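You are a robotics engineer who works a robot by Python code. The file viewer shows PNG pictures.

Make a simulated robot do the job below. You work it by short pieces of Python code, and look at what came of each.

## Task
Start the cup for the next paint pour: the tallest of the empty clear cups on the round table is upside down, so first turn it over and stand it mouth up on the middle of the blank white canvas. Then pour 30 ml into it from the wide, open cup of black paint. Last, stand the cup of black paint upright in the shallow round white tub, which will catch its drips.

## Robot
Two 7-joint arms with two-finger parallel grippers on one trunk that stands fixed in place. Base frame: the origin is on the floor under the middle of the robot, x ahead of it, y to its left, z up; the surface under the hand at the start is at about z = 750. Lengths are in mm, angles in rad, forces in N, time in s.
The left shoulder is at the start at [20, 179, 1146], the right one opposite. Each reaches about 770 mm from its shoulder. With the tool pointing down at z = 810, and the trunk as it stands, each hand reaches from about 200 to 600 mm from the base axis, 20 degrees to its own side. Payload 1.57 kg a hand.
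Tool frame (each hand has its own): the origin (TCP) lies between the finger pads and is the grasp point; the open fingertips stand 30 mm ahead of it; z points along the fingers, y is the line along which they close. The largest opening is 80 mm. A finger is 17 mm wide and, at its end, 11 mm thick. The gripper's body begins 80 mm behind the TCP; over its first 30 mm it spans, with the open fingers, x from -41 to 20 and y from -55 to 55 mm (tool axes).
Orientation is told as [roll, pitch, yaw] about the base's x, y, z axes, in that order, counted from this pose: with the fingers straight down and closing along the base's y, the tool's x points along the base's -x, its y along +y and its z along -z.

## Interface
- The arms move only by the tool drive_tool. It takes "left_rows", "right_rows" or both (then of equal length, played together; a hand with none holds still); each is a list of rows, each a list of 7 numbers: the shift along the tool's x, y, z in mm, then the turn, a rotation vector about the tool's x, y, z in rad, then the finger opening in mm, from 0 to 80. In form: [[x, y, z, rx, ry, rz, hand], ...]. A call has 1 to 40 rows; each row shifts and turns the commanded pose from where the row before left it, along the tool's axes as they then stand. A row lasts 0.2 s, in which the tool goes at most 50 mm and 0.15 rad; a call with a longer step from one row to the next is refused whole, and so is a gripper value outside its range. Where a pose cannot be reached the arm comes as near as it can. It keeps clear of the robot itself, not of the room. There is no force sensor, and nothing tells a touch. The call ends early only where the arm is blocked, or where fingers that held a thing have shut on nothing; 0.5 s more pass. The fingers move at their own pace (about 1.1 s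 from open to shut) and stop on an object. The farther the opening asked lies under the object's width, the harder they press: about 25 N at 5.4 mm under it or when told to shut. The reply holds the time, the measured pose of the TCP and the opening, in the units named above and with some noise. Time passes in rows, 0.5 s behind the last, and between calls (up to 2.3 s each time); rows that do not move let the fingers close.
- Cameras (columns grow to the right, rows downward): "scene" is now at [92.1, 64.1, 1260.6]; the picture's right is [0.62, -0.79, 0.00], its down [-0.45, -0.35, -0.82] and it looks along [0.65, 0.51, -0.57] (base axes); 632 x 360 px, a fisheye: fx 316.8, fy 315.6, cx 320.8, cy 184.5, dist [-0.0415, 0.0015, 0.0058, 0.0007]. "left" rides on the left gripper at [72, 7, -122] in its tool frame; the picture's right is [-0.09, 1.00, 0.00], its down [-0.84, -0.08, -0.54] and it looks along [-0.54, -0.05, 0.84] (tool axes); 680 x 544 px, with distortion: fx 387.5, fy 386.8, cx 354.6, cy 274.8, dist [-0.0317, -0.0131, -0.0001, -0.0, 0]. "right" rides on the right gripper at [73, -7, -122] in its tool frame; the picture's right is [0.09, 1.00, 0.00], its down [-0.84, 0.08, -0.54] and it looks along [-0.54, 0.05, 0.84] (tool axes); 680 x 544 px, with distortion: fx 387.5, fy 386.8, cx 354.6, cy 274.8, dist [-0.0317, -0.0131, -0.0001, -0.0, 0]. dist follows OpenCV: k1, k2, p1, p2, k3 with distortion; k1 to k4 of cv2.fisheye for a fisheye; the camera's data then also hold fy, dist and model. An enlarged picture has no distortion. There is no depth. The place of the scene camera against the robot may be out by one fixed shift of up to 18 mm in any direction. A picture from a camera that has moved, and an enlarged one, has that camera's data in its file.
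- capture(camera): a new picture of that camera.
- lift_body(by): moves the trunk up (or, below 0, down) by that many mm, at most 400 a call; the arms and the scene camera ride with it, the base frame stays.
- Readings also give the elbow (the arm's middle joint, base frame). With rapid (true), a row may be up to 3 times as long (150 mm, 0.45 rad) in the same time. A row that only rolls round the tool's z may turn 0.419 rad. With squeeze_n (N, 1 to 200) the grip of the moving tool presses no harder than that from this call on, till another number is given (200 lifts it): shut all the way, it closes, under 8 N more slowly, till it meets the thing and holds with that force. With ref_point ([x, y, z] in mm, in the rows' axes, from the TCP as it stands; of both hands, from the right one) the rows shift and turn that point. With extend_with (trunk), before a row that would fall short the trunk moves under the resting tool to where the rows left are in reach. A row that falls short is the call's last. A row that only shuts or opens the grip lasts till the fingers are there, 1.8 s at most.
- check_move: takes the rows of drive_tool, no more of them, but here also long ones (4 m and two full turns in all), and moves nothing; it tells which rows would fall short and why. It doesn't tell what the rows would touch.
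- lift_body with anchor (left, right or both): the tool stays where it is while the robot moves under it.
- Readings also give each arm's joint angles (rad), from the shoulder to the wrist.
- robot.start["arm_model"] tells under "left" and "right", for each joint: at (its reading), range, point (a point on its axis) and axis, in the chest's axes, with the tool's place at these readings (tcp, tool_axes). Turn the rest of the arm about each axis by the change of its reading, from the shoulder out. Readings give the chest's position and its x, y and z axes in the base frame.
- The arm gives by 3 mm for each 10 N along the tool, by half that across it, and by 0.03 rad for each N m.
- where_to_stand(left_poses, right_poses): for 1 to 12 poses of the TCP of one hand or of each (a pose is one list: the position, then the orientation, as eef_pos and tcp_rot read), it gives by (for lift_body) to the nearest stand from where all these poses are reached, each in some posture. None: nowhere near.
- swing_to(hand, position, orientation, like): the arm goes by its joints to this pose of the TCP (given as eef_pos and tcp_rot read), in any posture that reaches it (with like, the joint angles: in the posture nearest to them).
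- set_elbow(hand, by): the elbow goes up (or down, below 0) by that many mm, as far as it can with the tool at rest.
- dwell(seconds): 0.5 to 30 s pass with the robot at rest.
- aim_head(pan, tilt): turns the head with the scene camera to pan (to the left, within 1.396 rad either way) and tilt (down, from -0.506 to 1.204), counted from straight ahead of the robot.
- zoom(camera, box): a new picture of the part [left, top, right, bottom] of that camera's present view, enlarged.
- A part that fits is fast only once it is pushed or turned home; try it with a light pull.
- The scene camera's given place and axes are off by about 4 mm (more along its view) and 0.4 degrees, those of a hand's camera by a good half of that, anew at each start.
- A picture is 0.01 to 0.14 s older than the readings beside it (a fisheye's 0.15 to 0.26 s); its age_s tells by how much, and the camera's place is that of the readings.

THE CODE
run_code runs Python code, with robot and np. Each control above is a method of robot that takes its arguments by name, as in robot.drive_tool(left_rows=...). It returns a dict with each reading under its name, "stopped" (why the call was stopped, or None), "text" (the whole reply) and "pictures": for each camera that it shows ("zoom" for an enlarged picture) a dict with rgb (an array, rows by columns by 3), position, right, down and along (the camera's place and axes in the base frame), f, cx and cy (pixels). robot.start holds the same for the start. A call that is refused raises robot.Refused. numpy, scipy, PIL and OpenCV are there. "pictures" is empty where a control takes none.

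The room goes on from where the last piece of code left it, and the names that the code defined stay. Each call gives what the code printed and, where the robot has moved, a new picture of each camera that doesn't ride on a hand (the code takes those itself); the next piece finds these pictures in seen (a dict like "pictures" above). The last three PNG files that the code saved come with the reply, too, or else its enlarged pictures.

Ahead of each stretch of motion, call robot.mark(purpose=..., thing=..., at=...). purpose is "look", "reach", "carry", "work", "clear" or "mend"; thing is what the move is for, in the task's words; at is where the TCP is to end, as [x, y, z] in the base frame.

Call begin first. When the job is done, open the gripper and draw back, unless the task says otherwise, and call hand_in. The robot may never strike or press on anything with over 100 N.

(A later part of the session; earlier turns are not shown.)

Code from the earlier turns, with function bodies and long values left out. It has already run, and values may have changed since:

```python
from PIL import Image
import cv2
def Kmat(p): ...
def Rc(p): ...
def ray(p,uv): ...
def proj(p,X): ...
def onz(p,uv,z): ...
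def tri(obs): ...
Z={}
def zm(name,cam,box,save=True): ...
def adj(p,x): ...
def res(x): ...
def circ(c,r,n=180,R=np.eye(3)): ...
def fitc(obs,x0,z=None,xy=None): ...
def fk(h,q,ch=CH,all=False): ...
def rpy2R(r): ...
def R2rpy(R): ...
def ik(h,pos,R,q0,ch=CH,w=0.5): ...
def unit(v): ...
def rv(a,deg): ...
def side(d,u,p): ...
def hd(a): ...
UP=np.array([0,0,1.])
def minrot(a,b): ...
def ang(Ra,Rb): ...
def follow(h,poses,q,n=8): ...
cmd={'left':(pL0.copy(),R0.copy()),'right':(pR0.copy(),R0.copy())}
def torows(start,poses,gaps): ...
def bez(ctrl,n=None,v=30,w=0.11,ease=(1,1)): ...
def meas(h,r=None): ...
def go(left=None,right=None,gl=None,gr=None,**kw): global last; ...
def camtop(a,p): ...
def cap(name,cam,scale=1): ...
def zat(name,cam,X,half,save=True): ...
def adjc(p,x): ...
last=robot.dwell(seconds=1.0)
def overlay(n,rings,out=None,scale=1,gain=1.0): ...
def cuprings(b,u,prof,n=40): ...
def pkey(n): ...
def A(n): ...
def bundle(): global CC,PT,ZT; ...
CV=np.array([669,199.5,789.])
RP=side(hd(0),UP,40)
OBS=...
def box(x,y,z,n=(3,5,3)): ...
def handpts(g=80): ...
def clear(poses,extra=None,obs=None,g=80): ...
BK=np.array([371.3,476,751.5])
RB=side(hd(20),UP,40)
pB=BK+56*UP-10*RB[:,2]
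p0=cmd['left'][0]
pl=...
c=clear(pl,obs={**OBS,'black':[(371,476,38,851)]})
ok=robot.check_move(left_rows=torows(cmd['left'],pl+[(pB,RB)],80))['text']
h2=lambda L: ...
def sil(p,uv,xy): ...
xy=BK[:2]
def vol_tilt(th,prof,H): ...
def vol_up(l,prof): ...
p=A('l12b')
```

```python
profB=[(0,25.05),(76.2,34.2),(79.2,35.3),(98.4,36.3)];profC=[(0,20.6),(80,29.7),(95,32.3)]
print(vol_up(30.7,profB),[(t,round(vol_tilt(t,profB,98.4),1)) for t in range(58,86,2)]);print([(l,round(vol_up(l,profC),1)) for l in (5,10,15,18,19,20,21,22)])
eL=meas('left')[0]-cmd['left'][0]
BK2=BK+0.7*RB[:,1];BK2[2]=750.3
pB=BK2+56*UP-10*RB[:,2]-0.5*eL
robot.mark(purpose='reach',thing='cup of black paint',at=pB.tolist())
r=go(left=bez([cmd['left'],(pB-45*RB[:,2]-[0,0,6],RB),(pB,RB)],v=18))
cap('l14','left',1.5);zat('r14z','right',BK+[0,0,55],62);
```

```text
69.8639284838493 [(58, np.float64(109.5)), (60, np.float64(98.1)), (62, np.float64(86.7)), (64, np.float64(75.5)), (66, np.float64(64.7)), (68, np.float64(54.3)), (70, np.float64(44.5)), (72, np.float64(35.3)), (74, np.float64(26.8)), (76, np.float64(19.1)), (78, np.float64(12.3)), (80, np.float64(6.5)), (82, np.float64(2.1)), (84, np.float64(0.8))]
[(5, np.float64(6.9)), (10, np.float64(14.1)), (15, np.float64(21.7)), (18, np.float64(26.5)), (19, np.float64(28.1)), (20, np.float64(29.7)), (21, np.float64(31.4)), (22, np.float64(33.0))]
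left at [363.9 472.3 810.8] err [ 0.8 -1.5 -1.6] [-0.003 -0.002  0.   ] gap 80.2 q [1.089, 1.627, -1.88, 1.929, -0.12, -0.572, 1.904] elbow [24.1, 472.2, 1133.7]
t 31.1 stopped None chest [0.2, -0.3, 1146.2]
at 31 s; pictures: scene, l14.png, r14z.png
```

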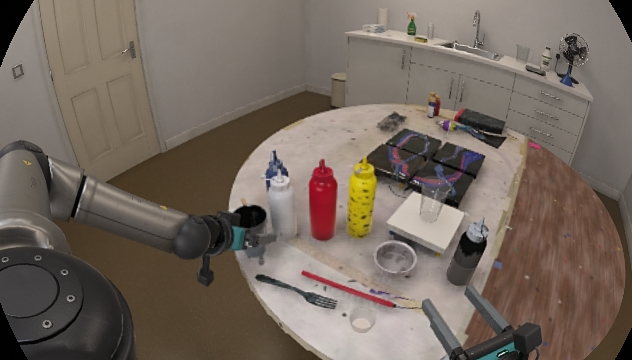

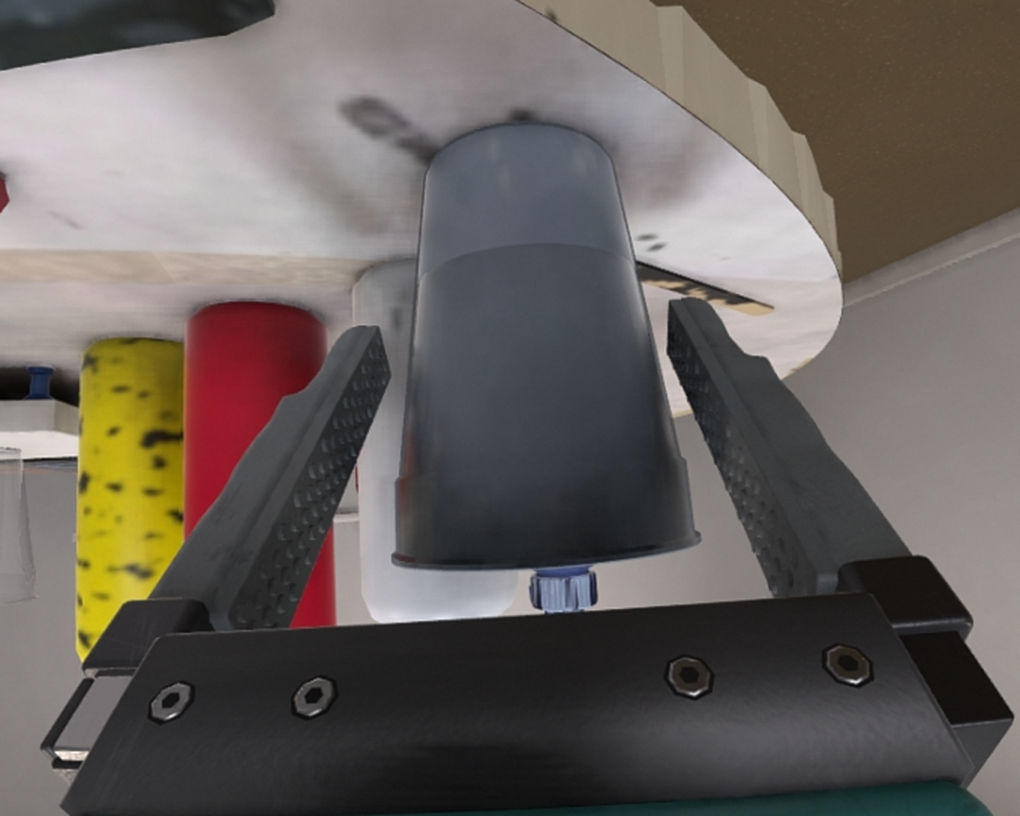

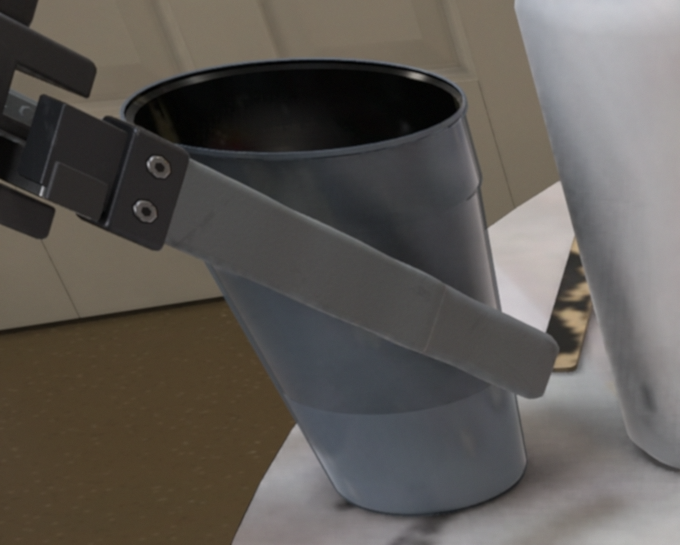

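```python
zat('l14z','left',BK+[0,0,50],165,False)
t=(cmd['left'][0]+1.4*RB[:,1],RB)
r=go(left=[t]*6,gl=0,squeeze_n=8)
cap('l15','left',1.5);zat('r15z','right',BK+[0,0,55],62);zat('l15z','left',BK+[0,0,50],165,False);
gp,gR=meas('left')
```

```text
left at [362.6 474.6 812.1] err [-0.  -0.5 -0.3] [-0.003 -0.002  0.001] gap 65.5 q [1.087, 1.628, -1.878, 1.923, -0.122, -0.564, 1.906] elbow [24.1, 472.2, 1133.7]
t 32.6 stopped None chest [0.2, -0.3, 1146.2]
at 33 s; pictures: scene, l15.png, r15z.png
```

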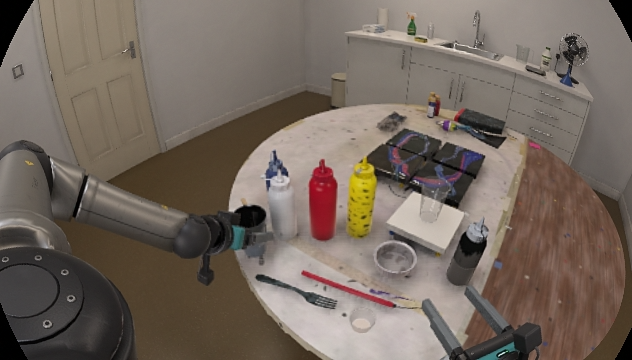

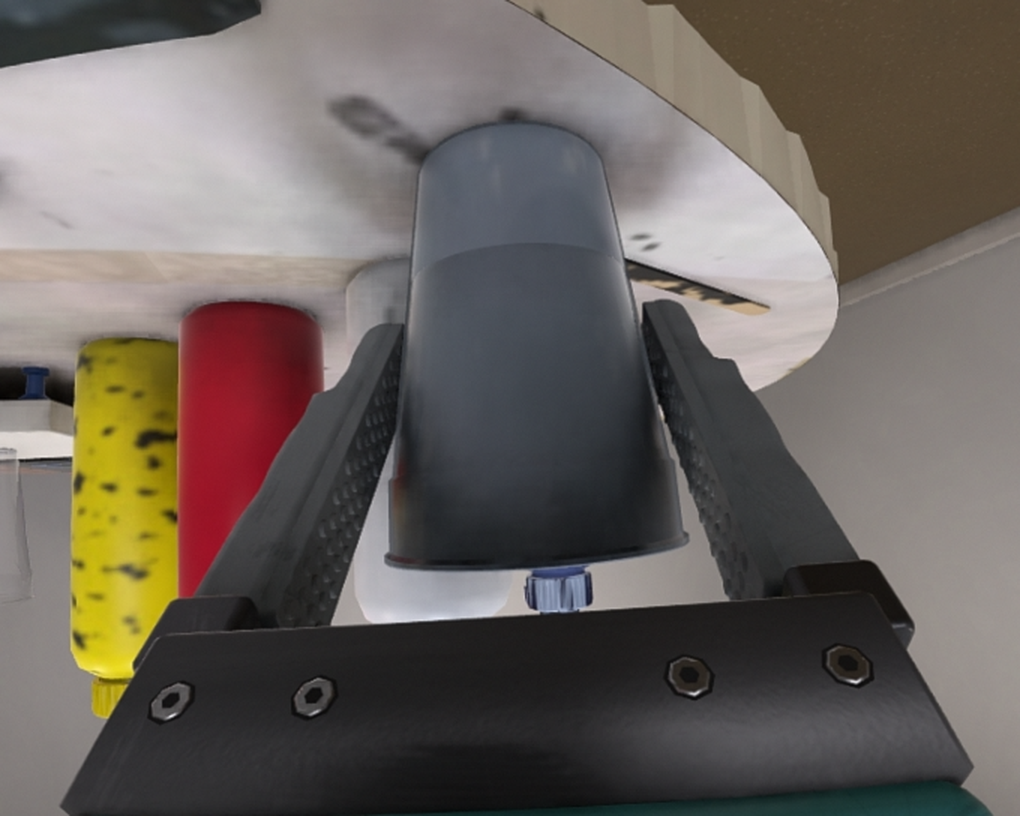

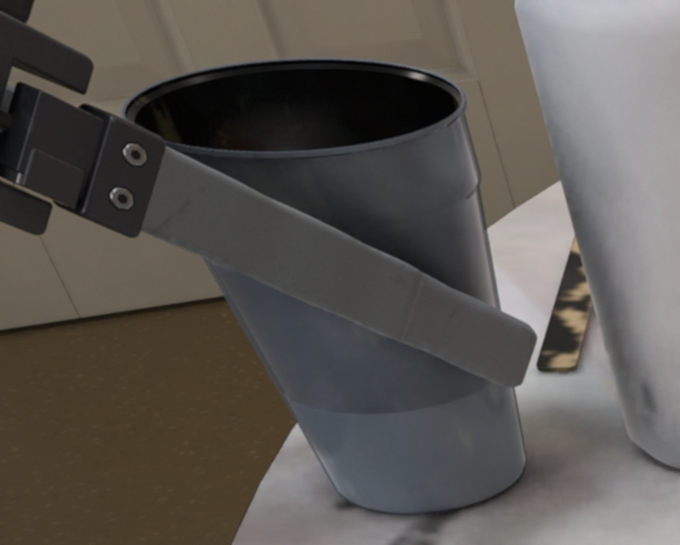

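```python
Fc=np.c_[hd(20),np.cross(UP,hd(20)),UP]   # cup frame: x=d, y=left, z=axis
BK3=BK2.copy();BK3-=gR[:,1]*((BK2+66*UP-gp)@gR[:,1]);print(BK3)
Tc_R=gR.T@Fc;Tc_p=gR.T@(BK3-gp)
def tool_from_cup(F,pt,at):
    R=F@Tc_R.T;b=np.array(at,float)-F@np.array(pt,float);return (b-R@Tc_p,R)
def cupF(a,t): return rv(hd(a),t)@np.c_[hd(a),np.cross(UP,hd(a)),UP]
cupP=np.vstack(cuprings([0,0,0],UP,[(h,25.8+0.122*h) for h in np.linspace(0,99,23)],24))@Tc_R.T+Tc_p
LIP=np.array([0,-38,99.2]);AH=-12;RC=np.array([669.8,200.2,884.])
lipat=RC+7*np.cross(UP,hd(AH))
def pour(t,z=18): return tool_from_cup(cupF(AH,t),LIP,lipat+z*UP)
def state():
    p,R=meas('left');F=R@Tc_R;b=p+R@Tc_p;return dict(tilt=round(np.degrees(np.arccos(F[2,2])),2),lip=(b+F@LIP).round(1),base=b.round(1))
p0=cmd['left'][0]
ctrl=[cmd['left'],(p0+[-8,-3,140],RB),(np.array([410,320,985.]),cupF(6,0)@Tc_R.T),(np.array([530,222,1010.]),cupF(-4,0)@Tc_R.T),pour(20,135),pour(55,23)]
pl=bez(ctrl,v=24,w=0.10,ease=(1.5,1.5))
print(len(pl),clear(pl,cupP,g=66))
print(clear([pour(t) for t in (60,65,70,75,80)],cupP,g=66))
print(robot.check_move(left_rows=torows(cmd['left'],pl+[pour(66),pour(78)],0))['text'])
o=follow('left',[cmd['left']]+pl+[pour(66),pour(78)],np.array(last['left_joint angles']),n=1);print(np.c_[np.array(o[0]),[p[0].round() for p in pl+[pour(66),pour(78)]]],o[1:])
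```

```text
[370.7234 477.5811 750.2968]
33 {'white': (16, 0), 'red': (51, 12), 'yellow': (5, 30), 'blue': (77, 0), 'blackb': (41, 32), 'small': (175, 14), 'tub': (109, 32), 'recv': (0, 31), 'Rhand': (127, 32)}
{'white': (155, 0), 'red': (70, 0), 'yellow': (8, 0), 'blue': (202, 0), 'blackb': (34, 3), 'small': (154, 4), 'tub': (102, 4), 'recv': (0, 0), 'Rhand': (88, 4)}
every row is in reach
[[   1.03    1.64   -1.81    1.94   -0.1    -0.56    1.89  362.    475.    815.  ]
 [   0.99    1.66   -1.75    1.96   -0.06   -0.56    1.85  362.    475.    825.  ]
 [   0.96    1.7    -1.68    2.      0.01   -0.57    1.77  361.    474.    840.  ]
 [   0.93    1.75   -1.59    2.05    0.12   -0.57    1.68  361.    471.    862.  ]
 [   0.91    1.8    -1.51    2.11    0.23   -0.58    1.58  361.    467.    885.  ]
 [   0.89    1.83   -1.43    2.16    0.34   -0.6     1.49  362.    460.    907.  ]
 [   0.88    1.86   -1.35    2.2     0.44   -0.63    1.41  365.    450.    929.  ]
 [   0.87    1.87   -1.27    2.25    0.54   -0.66    1.34  369.    436.    947.  ]
 [   0.88    1.86   -1.21    2.29    0.6    -0.71    1.29  375.    418.    961.  ]
 [   0.88    1.82   -1.16    2.32    0.64   -0.77    1.26  382.    397.    968.  ]
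 [   0.89    1.77   -1.13    2.34    0.66   -0.83    1.23  390.    376.    973.  ]
 [   0.9     1.7    -1.09    2.35    0.69   -0.89    1.2   400.    355.    978.  ]
 [   0.92    1.63   -1.06    2.34    0.71   -0.95    1.17  412.    336.    982.  ]
 [   0.94    1.54   -1.04    2.33    0.73   -1.01    1.13  425.    317.    986.  ]
 [   0.97    1.46   -1.03    2.29    0.75   -1.07    1.09  440.    299.    991.  ]
 [   1.01    1.37   -1.02    2.25    0.76   -1.11    1.04  457.    283.    995.  ]
 [   1.04    1.28   -1.03    2.2     0.77   -1.14    1.    474.    268.    998.  ]
 [   1.08    1.2    -1.04    2.13    0.78   -1.16    0.95  493.    255.   1002.  ]
 [   1.12    1.13   -1.05    2.05    0.78   -1.17    0.89  514.    244.   1004.  ]
 [   1.15    1.05   -1.07    1.95    0.78   -1.16    0.82  537.    238.   1005.  ]
 [   1.19    0.99   -1.1     1.85    0.78   -1.14    0.74  560.    235.   1006.  ]
 [   1.22    0.93   -1.12    1.74    0.77   -1.11    0.65  583.    236.   1005.  ]
 [   1.25    0.87   -1.14    1.62    0.77   -1.08    0.56  606.    240.   1003.  ]
 [   1.27    0.82   -1.17    1.51    0.74   -1.04    0.47  628.    246.    998.  ]
 [   1.27    0.77   -1.21    1.42    0.67   -1.01    0.42  645.    250.    989.  ]
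 [   1.27    0.73   -1.24    1.37    0.59   -0.98    0.39  655.    253.    978.  ]
 [   1.26    0.69   -1.27    1.33    0.49   -0.97    0.39  663.    255.    967.  ]
 [   1.24    0.66   -1.3     1.29    0.39   -0.96    0.39  668.    257.    956.  ]
 [   1.22    0.64   -1.33    1.26    0.28   -0.96    0.4   671.    258.    944.  ]
 [   1.2     0.61   -1.36    1.23    0.18   -0.97    0.42  673.    259.    932.  ]
 [   1.18    0.59   -1.37    1.2     0.1    -0.97    0.43  673.    260.    924.  ]
 [   1.16    0.57   -1.37    1.19    0.05   -0.97    0.44  674.    260.    918.  ]
 [   1.15    0.57   -1.37    1.18    0.04   -0.97    0.43  674.    260.    917.  ]
 [   1.14    0.53   -1.42    1.16   -0.12   -1.04    0.42  673.    257.    921.  ]
 [   1.14    0.49   -1.47    1.13   -0.27   -1.11    0.39  672.    252.    931.  ]] (np.float64(0.0), np.float64(0.17), np.float64(9.9))
at 33 s; pictures: scene
```

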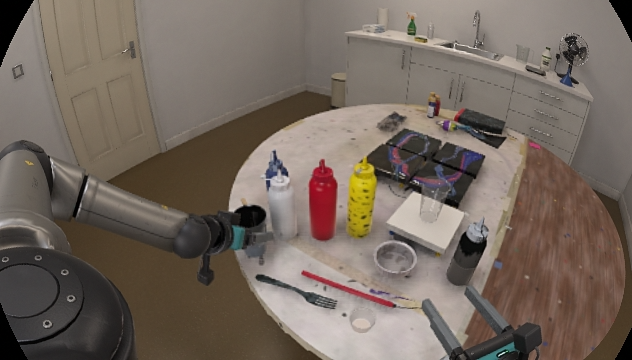

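```python
def handpts(g=80):
    P_=[box((-8.5,8.5),(s*g/2,s*(g/2+17)),(-80,0),(2,2,17)) for s in(1,-1)]+[box((-8.5,8.5),(s*g/2,s*(g/2+12)),(0,30),(2,2,5)) for s in(1,-1)]+[box((-41,20),(-58,58),(-125,-76),(4,9,4)),box((58,100),(-10,24),(-155,-113),(4,4,4))]
    P_+=[circ([0,0,z],44,14) for z in (-135,-160,-185,-210,-235)]
    return np.vstack(P_)
for AH in (-12,-7,-3,2):
    lipat=RC+10*np.cross(UP,hd(AH))
    for z in (26,32):
        c=clear([pour(t,z) for t in (60,65,70,75)],cupP,g=66);print(AH,z,{k:c[k] for k in('yellow','blackb','recv','Rhand')})
```

```text
-12 26 {'yellow': (6, 0), 'blackb': (37, 3), 'recv': (0, 0), 'Rhand': (101, 3)}
-12 32 {'yellow': (7, 0), 'blackb': (37, 3), 'recv': (5, 0), 'Rhand': (103, 3)}
-7 26 {'yellow': (20, 0), 'blackb': (31, 2), 'recv': (0, 0), 'Rhand': (92, 3)}
-7 32 {'yellow': (21, 0), 'blackb': (31, 2), 'recv': (5, 0), 'Rhand': (94, 3)}
-3 26 {'yellow': (33, 0), 'blackb': (27, 2), 'recv': (0, 0), 'Rhand': (86, 3)}
-3 32 {'yellow': (33, 0), 'blackb': (27, 3), 'recv': (5, 0), 'Rhand': (89, 3)}
2 26 {'yellow': (48, 0), 'blackb': (21, 3), 'recv': (0, 0), 'Rhand': (81, 3)}
2 32 {'yellow': (48, 0), 'blackb': (24, 3), 'recv': (5, 0), 'Rhand': (83, 3)}
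at 33 s; pictures: none, as the robot has not moved
```

```python
AH=-5;lipat=RC+10*np.cross(UP,hd(AH))
def pour(t,z=None):
    z=np.interp(t,[40,55,62,66,72,80],[55,41,36,33,31,29]) if z is None else z
    return tool_from_cup(cupF(AH,t),LIP,lipat+z*UP)
ctrl=[cmd['left'],(p0+[-8,-3,140],RB),(np.array([410,320,985.]),cupF(6,0)@Tc_R.T),(np.array([530,222,1012.]),cupF(-2,0)@Tc_R.T),pour(22,140),pour(56)]
pl=bez(ctrl,v=25,w=0.10,ease=(1.5,1.5))
c=clear(pl,cupP,g=66);print(len(pl),c,clear([pour(t) for t in (60,65,70,75)],cupP,g=66))
ok=robot.check_move(left_rows=torows(cmd['left'],pl+[pour(66),pour(78)],0))['text'];print(ok)
if ok.startswith('every row') and c['recv'][0]>=8 and c['yellow'][0]>=18:
    robot.mark(purpose='carry',thing='cup of black paint',at=pl[-1][0].tolist())
    r=go(left=pl);print(state())
    cap('l16','left',1.5);zat('r16z','right',CV+[0,10,85],85);
```

```text
32 {'white': (16, 0), 'red': (51, 11), 'yellow': (26, 31), 'blue': (77, 0), 'blackb': (44, 31), 'small': (175, 13), 'tub': (125, 31), 'recv': (10, 31), 'Rhand': (126, 31)} {'white': (167, 0), 'red': (86, 0), 'yellow': (28, 0), 'blue': (219, 0), 'blackb': (29, 3), 'small': (179, 3), 'tub': (114, 3), 'recv': (9, 2), 'Rhand': (91, 3)}
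every row is in reach
left at [667.4 263.5 935.2] err [0.8 0.5 0.3] [-0.005  0.001  0.001] gap 64.6 q [1.302, 0.541, -1.588, 1.182, 0.147, -1.127, 0.571] elbow [274.1, 305.5, 1074.5]
t 39.4 stopped None chest [0.3, -0.3, 1146.6]
{'tilt': np.float64(55.72), 'lip': array([671.5, 210.7, 924.9]), 'base': array([680.4, 313.6, 900.4])}
at 41 s; pictures: scene, l16.png, r16z.png
```

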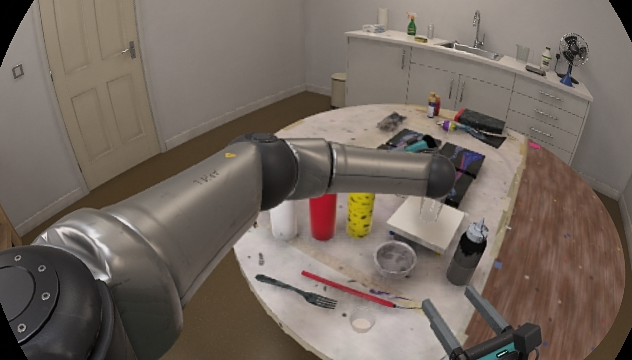

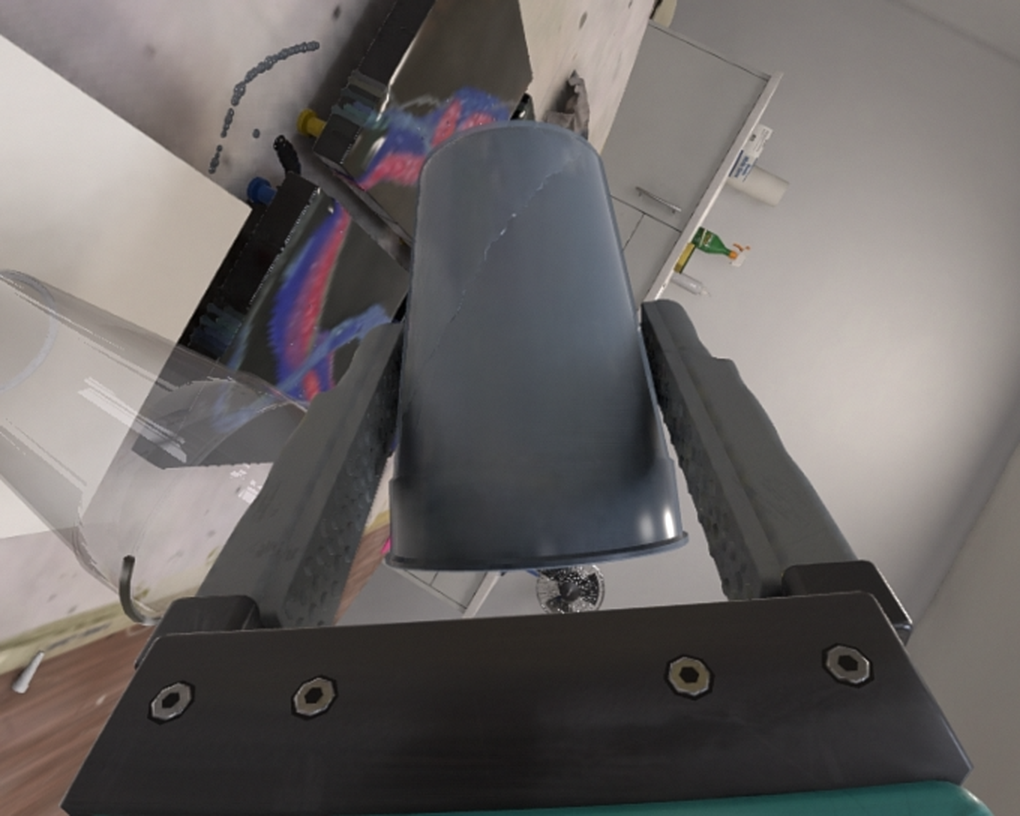

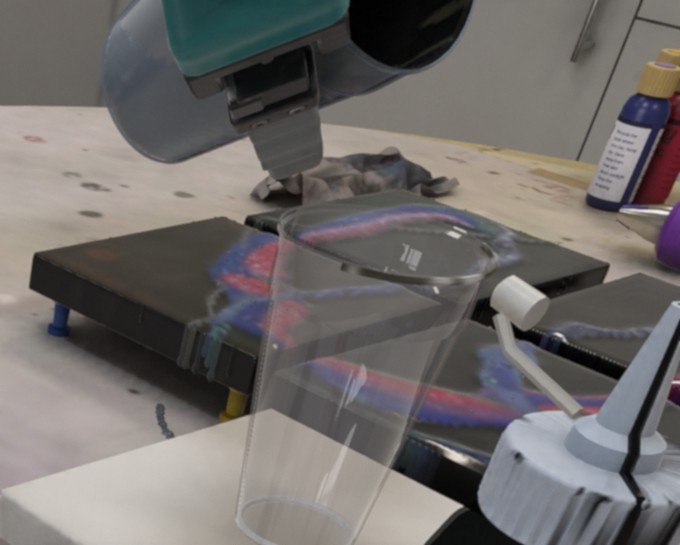

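```python
def ovl(n,scale=1.5):
    p,R=meas('left');F=R@Tc_R;b=p+R@Tc_p;lip=b+F@LIP
    overlay(n,cuprings(b,F[:,2],[(0,25.8),(99.2,38)])+cuprings([*RC[:2],788.3],UP,[(0,21.3),(95.7,33.5)])+[np.array([lip-UP*k for k in range(0,135,5)])],scale=scale)
ovl('r16z');ovl('l16');zat('s16z','scene',CV+[0,0,20],28);
```

```text
at 45 s; pictures: r16z_o.png, l16_o.png, s16z.png
```

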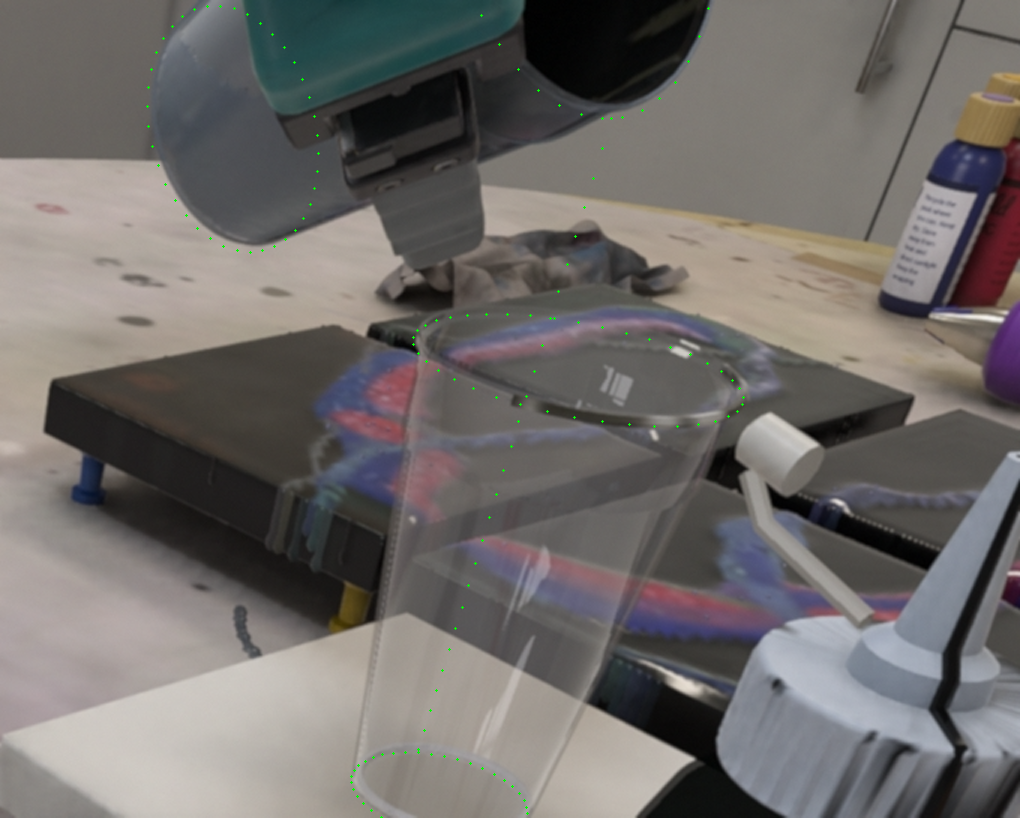

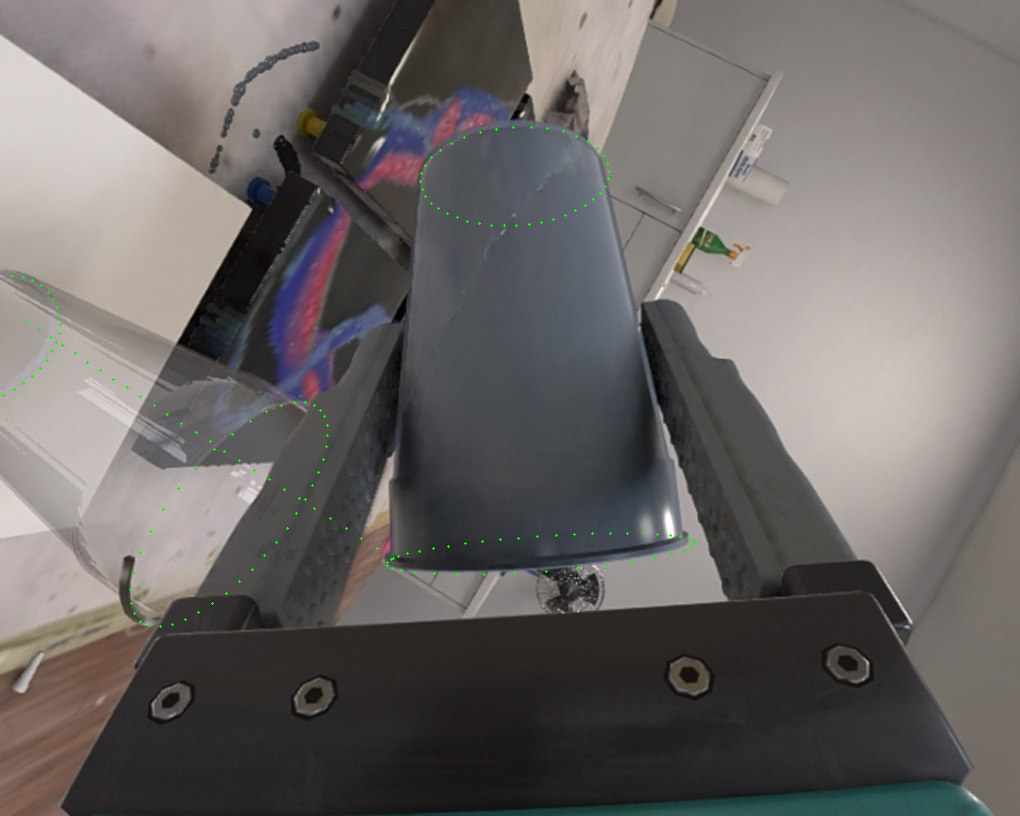

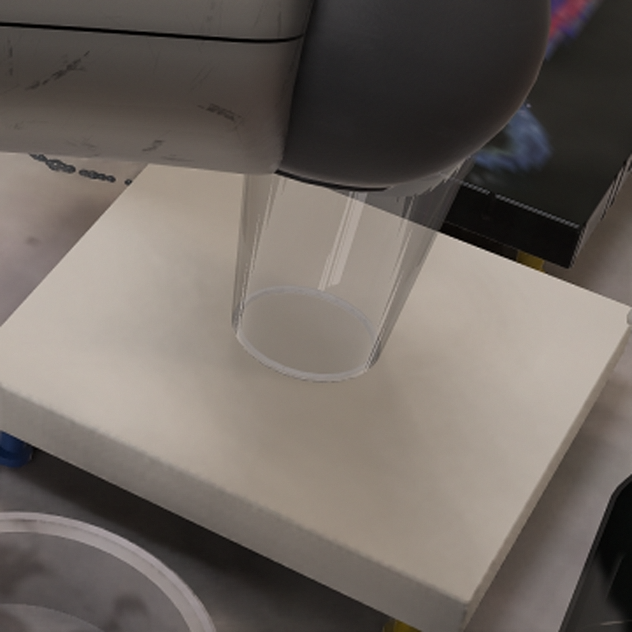

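```python
pR=robot.capture(camera='right')['pictures']['right'];u_,v_=proj(pR,CV+[0,0,15])[0];BOXR=[int(u_-50),int(v_-42),int(u_+50),int(v_+42)]
u_,v_=proj(pR,CV+[0,5,70])[0];BOXW=[int(u_-95),int(v_-80),int(u_+95),int(v_+80)]
def zb(name,cam,box,save=False):
    r=robot.zoom(camera=cam,box=box);Z[name]=r['pictures']['zoom']
    if save: Image.fromarray(Z[name]['rgb']).save(name+'.png')
    return Z[name]['rgb']
zb('r_empty','right',BOXR)
robot.mark(purpose='work',thing='cup of black paint',at=pour(71)[0].tolist())
r=go(left=[pour(t) for t in (57,59,61.5,64,66,67.5,68.5,69)]);print(state())
ims=[zb('r17a','right',BOXW)]
for i in range(3):
    last=robot.dwell(seconds=0.7);ims.append(zb(f'r17_{i}','right',BOXW));print(last['time_s'],state())
Image.fromarray(np.vstack([np.hstack(ims[:2]),np.hstack(ims[2:])])).save('seq.png')
zb('r17b','right',BOXR,True);cap('l17','left',1.5);
```

```text
left at [666.7 260.6 937.8] err [ 0.4  1.3 -0.3] [-0.004  0.005 -0.002] gap 64.6 q [1.323, 0.483, -1.71, 1.143, 0.04, -1.213, 0.548] elbow [282.5, 289.4, 1076.1]
t 50.1 stopped None chest [-0.7, 0.3, 1144.6]
{'tilt': np.float64(68.73), 'lip': array([670.9, 211.4, 915.9]), 'base': array([680.4, 317.2, 915.4])}
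51.5 {'tilt': np.float64(68.73), 'lip': array([670.9, 211. , 915.7]), 'base': array([680.4, 316.8, 915.2])}
52.8 {'tilt': np.float64(68.73), 'lip': array([670.9, 211.1, 915.7]), 'base': array([680.4, 316.9, 915.2])}
54.3 {'tilt': np.float64(68.73), 'lip': array([670.9, 211.1, 915.7]), 'base': array([680.4, 316.9, 915.2])}
at 57 s; pictures: scene, seq.png, r17b.png, l17.png
```

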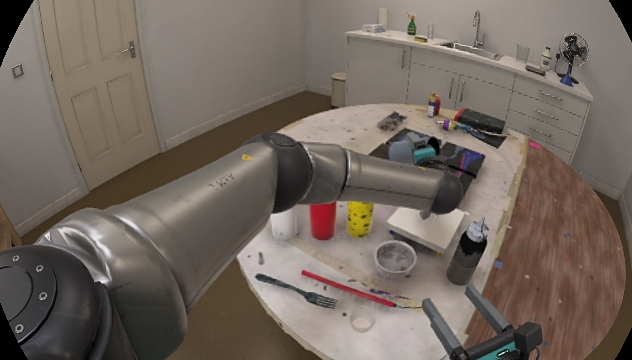

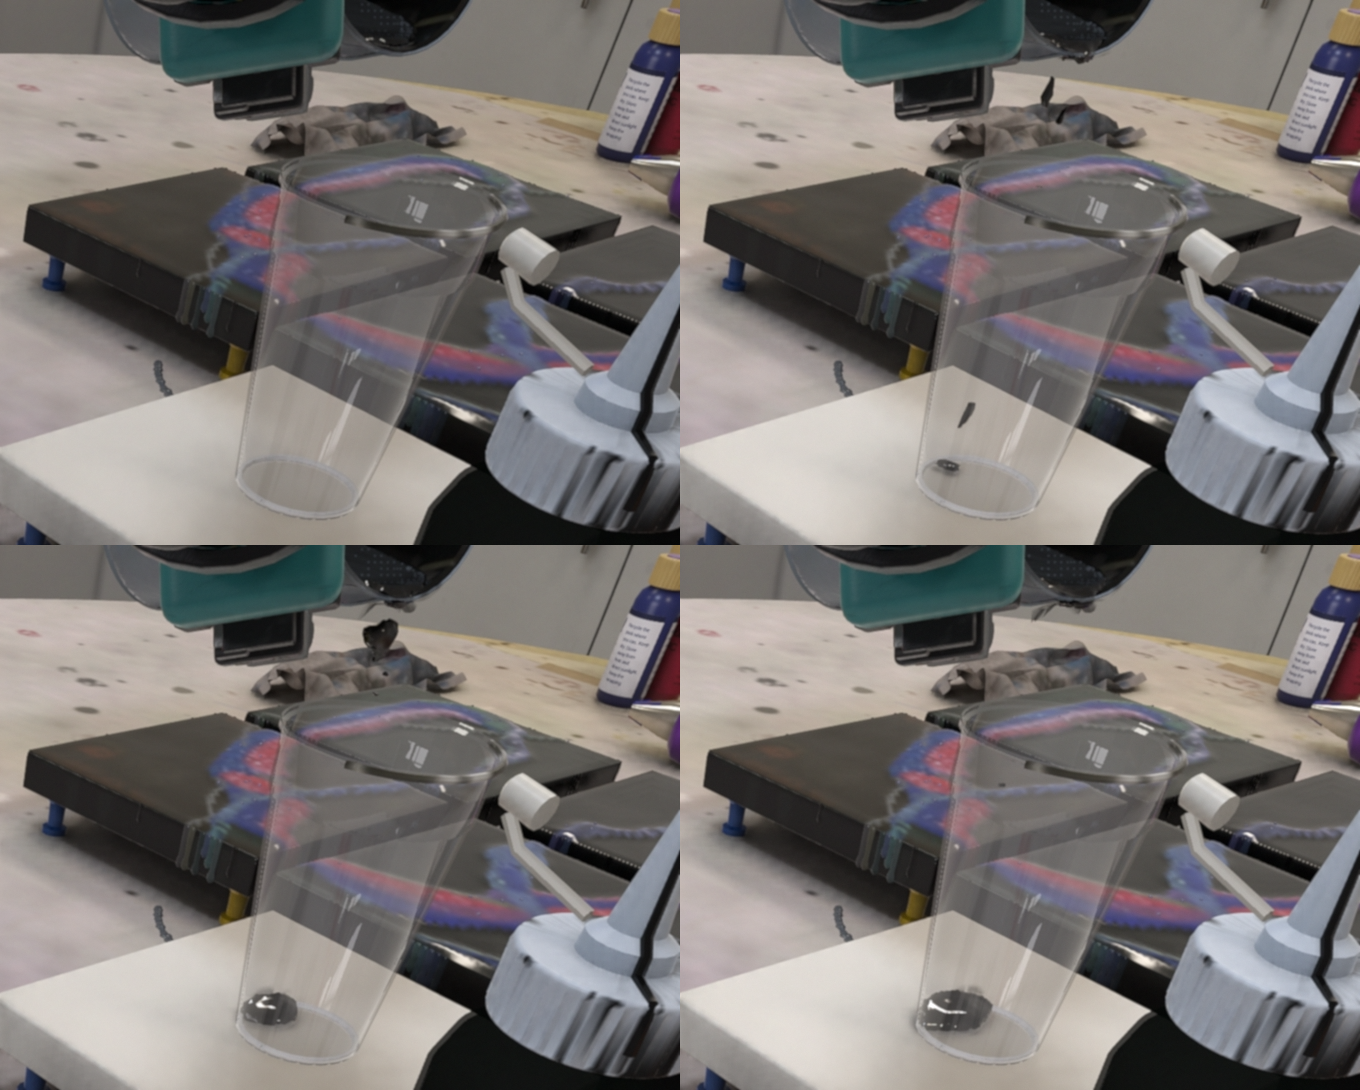

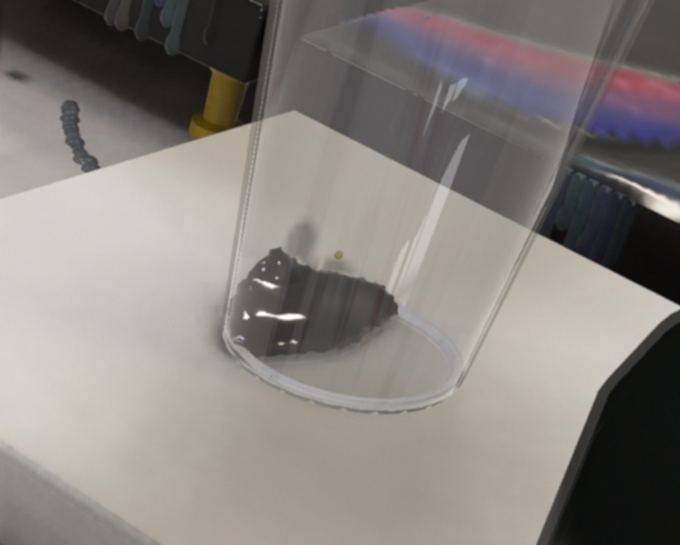

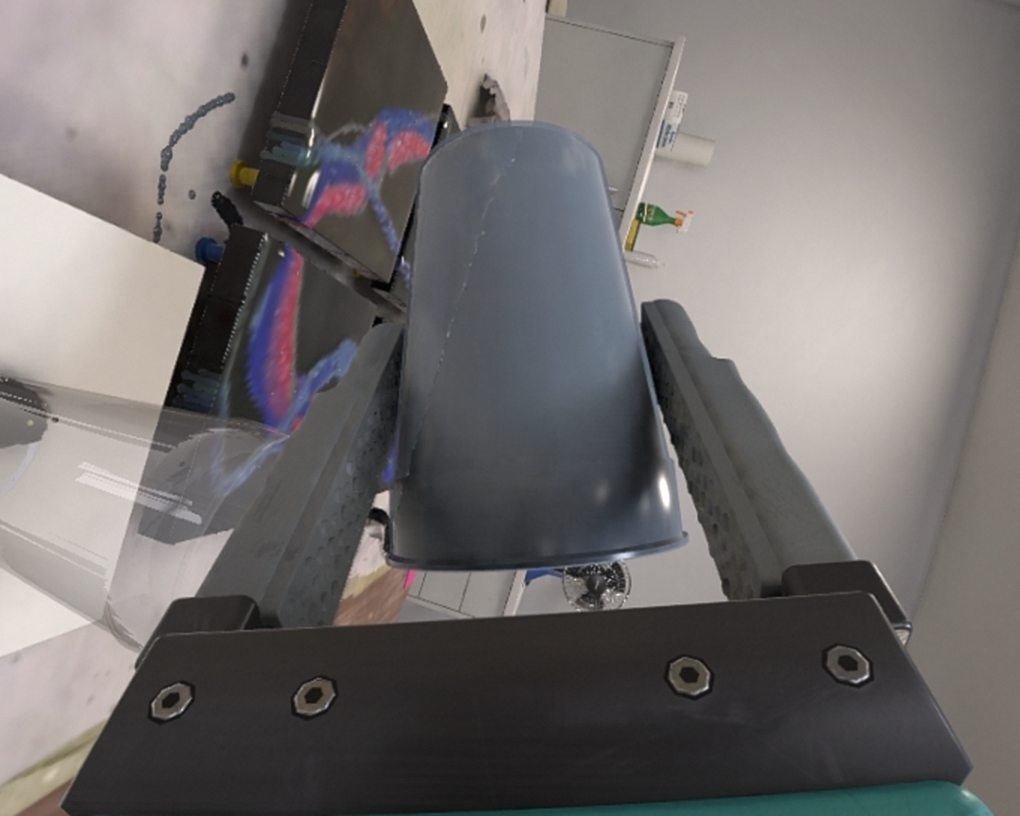

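```python
E=Z['r_empty']['rgb'].astype(float).mean(2);pE=A('r_empty')
fb=fitc([(pE,[(225,343),(245,372),(290,398),(340,410),(390,413),(430,408),(455,395)])],[670,200,788.3,21],z=788.3);print(fb);cxy=fb[0][:2]
def mmask(l):
    X=np.vstack(cuprings([*cxy,789.3],UP,[(0,20.6),(l,np.interp(l,*zip(*profC)))],60));m=np.zeros(E.shape,np.uint8)
    cv2.fillConvexPoly(m,cv2.convexHull(proj(pE,X).round().astype(np.int32)),1);return m>0
valid=(cv2.GaussianBlur(E,(0,0),2)>125)&(cv2.dilate(mmask(40).astype(np.uint8),np.ones((5,5)))>0)
LV=np.arange(0,32.);AR=[(mmask(l)&valid).sum() for l in LV]
from scipy import ndimage as ndi
def level(im):
    g=im.astype(float).mean(2);m=(g<0.72*E)&valid
    m=ndi.binary_fill_holes(cv2.morphologyEx(m.astype(np.uint8),cv2.MORPH_CLOSE,np.ones((15,15))))
    m=cv2.morphologyEx(m.astype(np.uint8),cv2.MORPH_OPEN,cv2.getStructuringElement(cv2.MORPH_ELLIPSE,(45,25)))>0
    l=np.interp((m&valid).sum(),AR,LV);return round(l,1),round(vol_up(l,profC),1)
def sheet(ims,name='seq.png',cols=3,s=0.66):
    ims=[cv2.resize(i,None,fx=s,fy=s,interpolation=cv2.INTER_AREA) for i in ims]
    while len(ims)%cols: ims.append(ims[0]*0)
    Image.fromarray(np.vstack([np.hstack(ims[i:i+cols]) for i in range(0,len(ims),cols)])).save(name)
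ps=[]
for o,t in zip((8.5,6,3.5,1.5,0.5),(69.6,70.6,71.6,72.5,73)):
    lipat=RC+o*np.cross(UP,hd(AH));ps.append(pour(t))
r=go(left=ps);ims=[]
for i in range(6):
    ims.append(zb('r18','right',BOXR));lv=level(ims[-1]);print(last['time_s'],lv,state()['tilt'])
    if lv[1]>17 or i==5: break
    last=robot.dwell(seconds=0.5)
sheet(ims);zb('r18w','right',BOXW,True);
```

```text
(array([670.8, 200.3, 788.3,  21.5]), np.float64(0.31))
left at [666.3 248.8 939.8] err [ 1.   0.7 -0.3] [-0.007  0.    -0.003] gap 64.6 q [1.318, 0.445, -1.73, 1.121, 0.002, -1.251, 0.534] elbow [285.2, 280.5, 1071.3]
t 60.6 stopped None chest [-0.7, 0.3, 1144.6]
60.6 (np.float64(1.1), np.float64(1.5)) 72.58
61.8 (np.float64(6.1), np.float64(8.4)) 72.58
63.1 (np.float64(5.4), np.float64(7.4)) 72.58
64.3 (np.float64(8.4), np.float64(11.7)) 72.58
65.5 (np.float64(8.7), np.float64(12.1)) 72.58
66.9 (np.float64(10.0), np.float64(14.0)) 72.58
at 68 s; pictures: scene, seq.png, r18w.png
```

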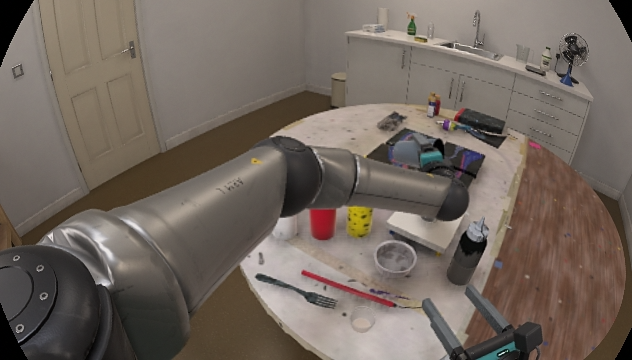

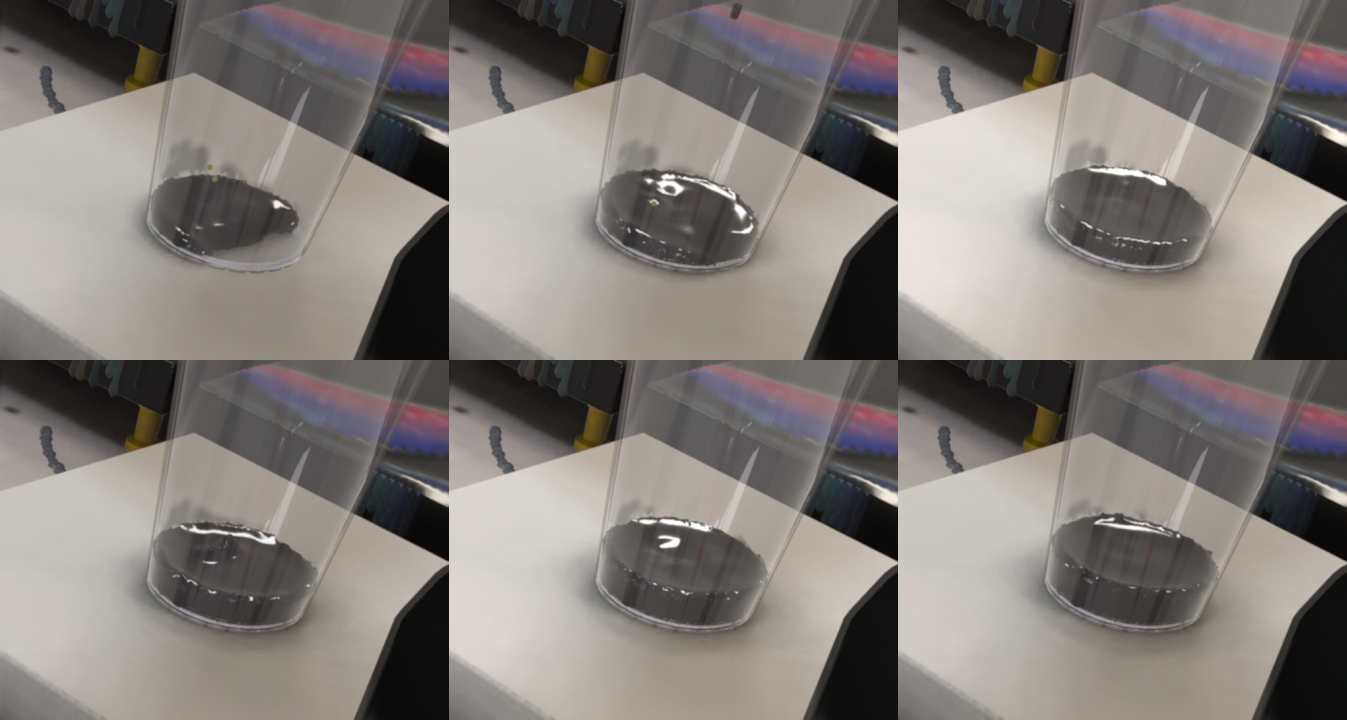

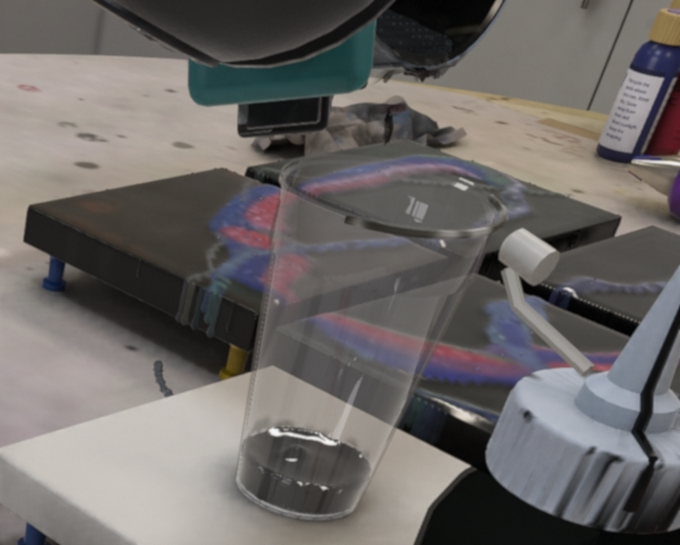

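```python
def level(im):
    g=im.astype(float).mean(2);k=np.median(g[440:500,100:300]/E[440:500,100:300]);g=g/k
    m=((g<0.72*E)|(g>1.2*E))&valid
    m=ndi.binary_fill_holes(cv2.morphologyEx(m.astype(np.uint8),cv2.MORPH_CLOSE,np.ones((11,11))))
    m=cv2.morphologyEx(m.astype(np.uint8),cv2.MORPH_OPEN,cv2.getStructuringElement(cv2.MORPH_ELLIPSE,(45,25)))>0
    ls=[]
    for c in range(270,380,4):
        w=np.where(m[:,c])[0]
        if len(w): ls.append(np.interp(-w[0],-TOP[:,c],LV))
    l=np.median(ls) if ls else 0
    return round(float(l),1),round(float(vol_up(l,profC)),1)
TOP=np.array([mmask(l).argmax(0) for l in LV])
print([level(i) for i in ims])
lv=level(zb('r19','right',BOXR));print('now',lv)
ims=[]
if lv[1]<21:
    r=go(left=[pour(t) for t in (73.4,74,74.5)])
for i in range(6):
    ims.append(zb('r19','right',BOXR));lv=level(ims[-1]);print(last['time_s'],lv,state()['tilt'])
    if lv[1]>22.5 or i==5: break
    last=robot.dwell(seconds=0.5)
sheet(ims)
def lvl_overlay(n,ls,scale=2): overlay(n,cuprings([*cxy,789.3],UP,[(l,np.interp(l,*zip(*profC))) for l in ls],50),scale=scale)
lvl_overlay('r19',[0,lv[0]]);zb('l19','left',[0,215,130,345],True);
```

```text
[(5.2, 7.1), (6.8, 9.4), (7.4, 10.3), (9.0, 12.6), (10.1, 14.2), (10.6, 15.0)]
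now (12.6, 18.0)
left at [665.6 247.5 940.7] err [ 0.4  0.  -0.3] [-0.001 -0.    -0.004] gap 64.5 q [1.316, 0.438, -1.74, 1.117, -0.016, -1.265, 0.525] elbow [285.0, 279.3, 1070.3]
t 72.7 stopped None chest [-0.8, 0.4, 1144.6]
72.7 (13.7, 19.6) 74.47
73.9 (14.2, 20.4) 74.58
75.1 (15.0, 21.7) 74.39
76.3 (15.4, 22.4) 74.39
77.5 (16.9, 24.7) 74.39
at 80 s; pictures: scene, seq.png, r19_o.png, l19.png
```

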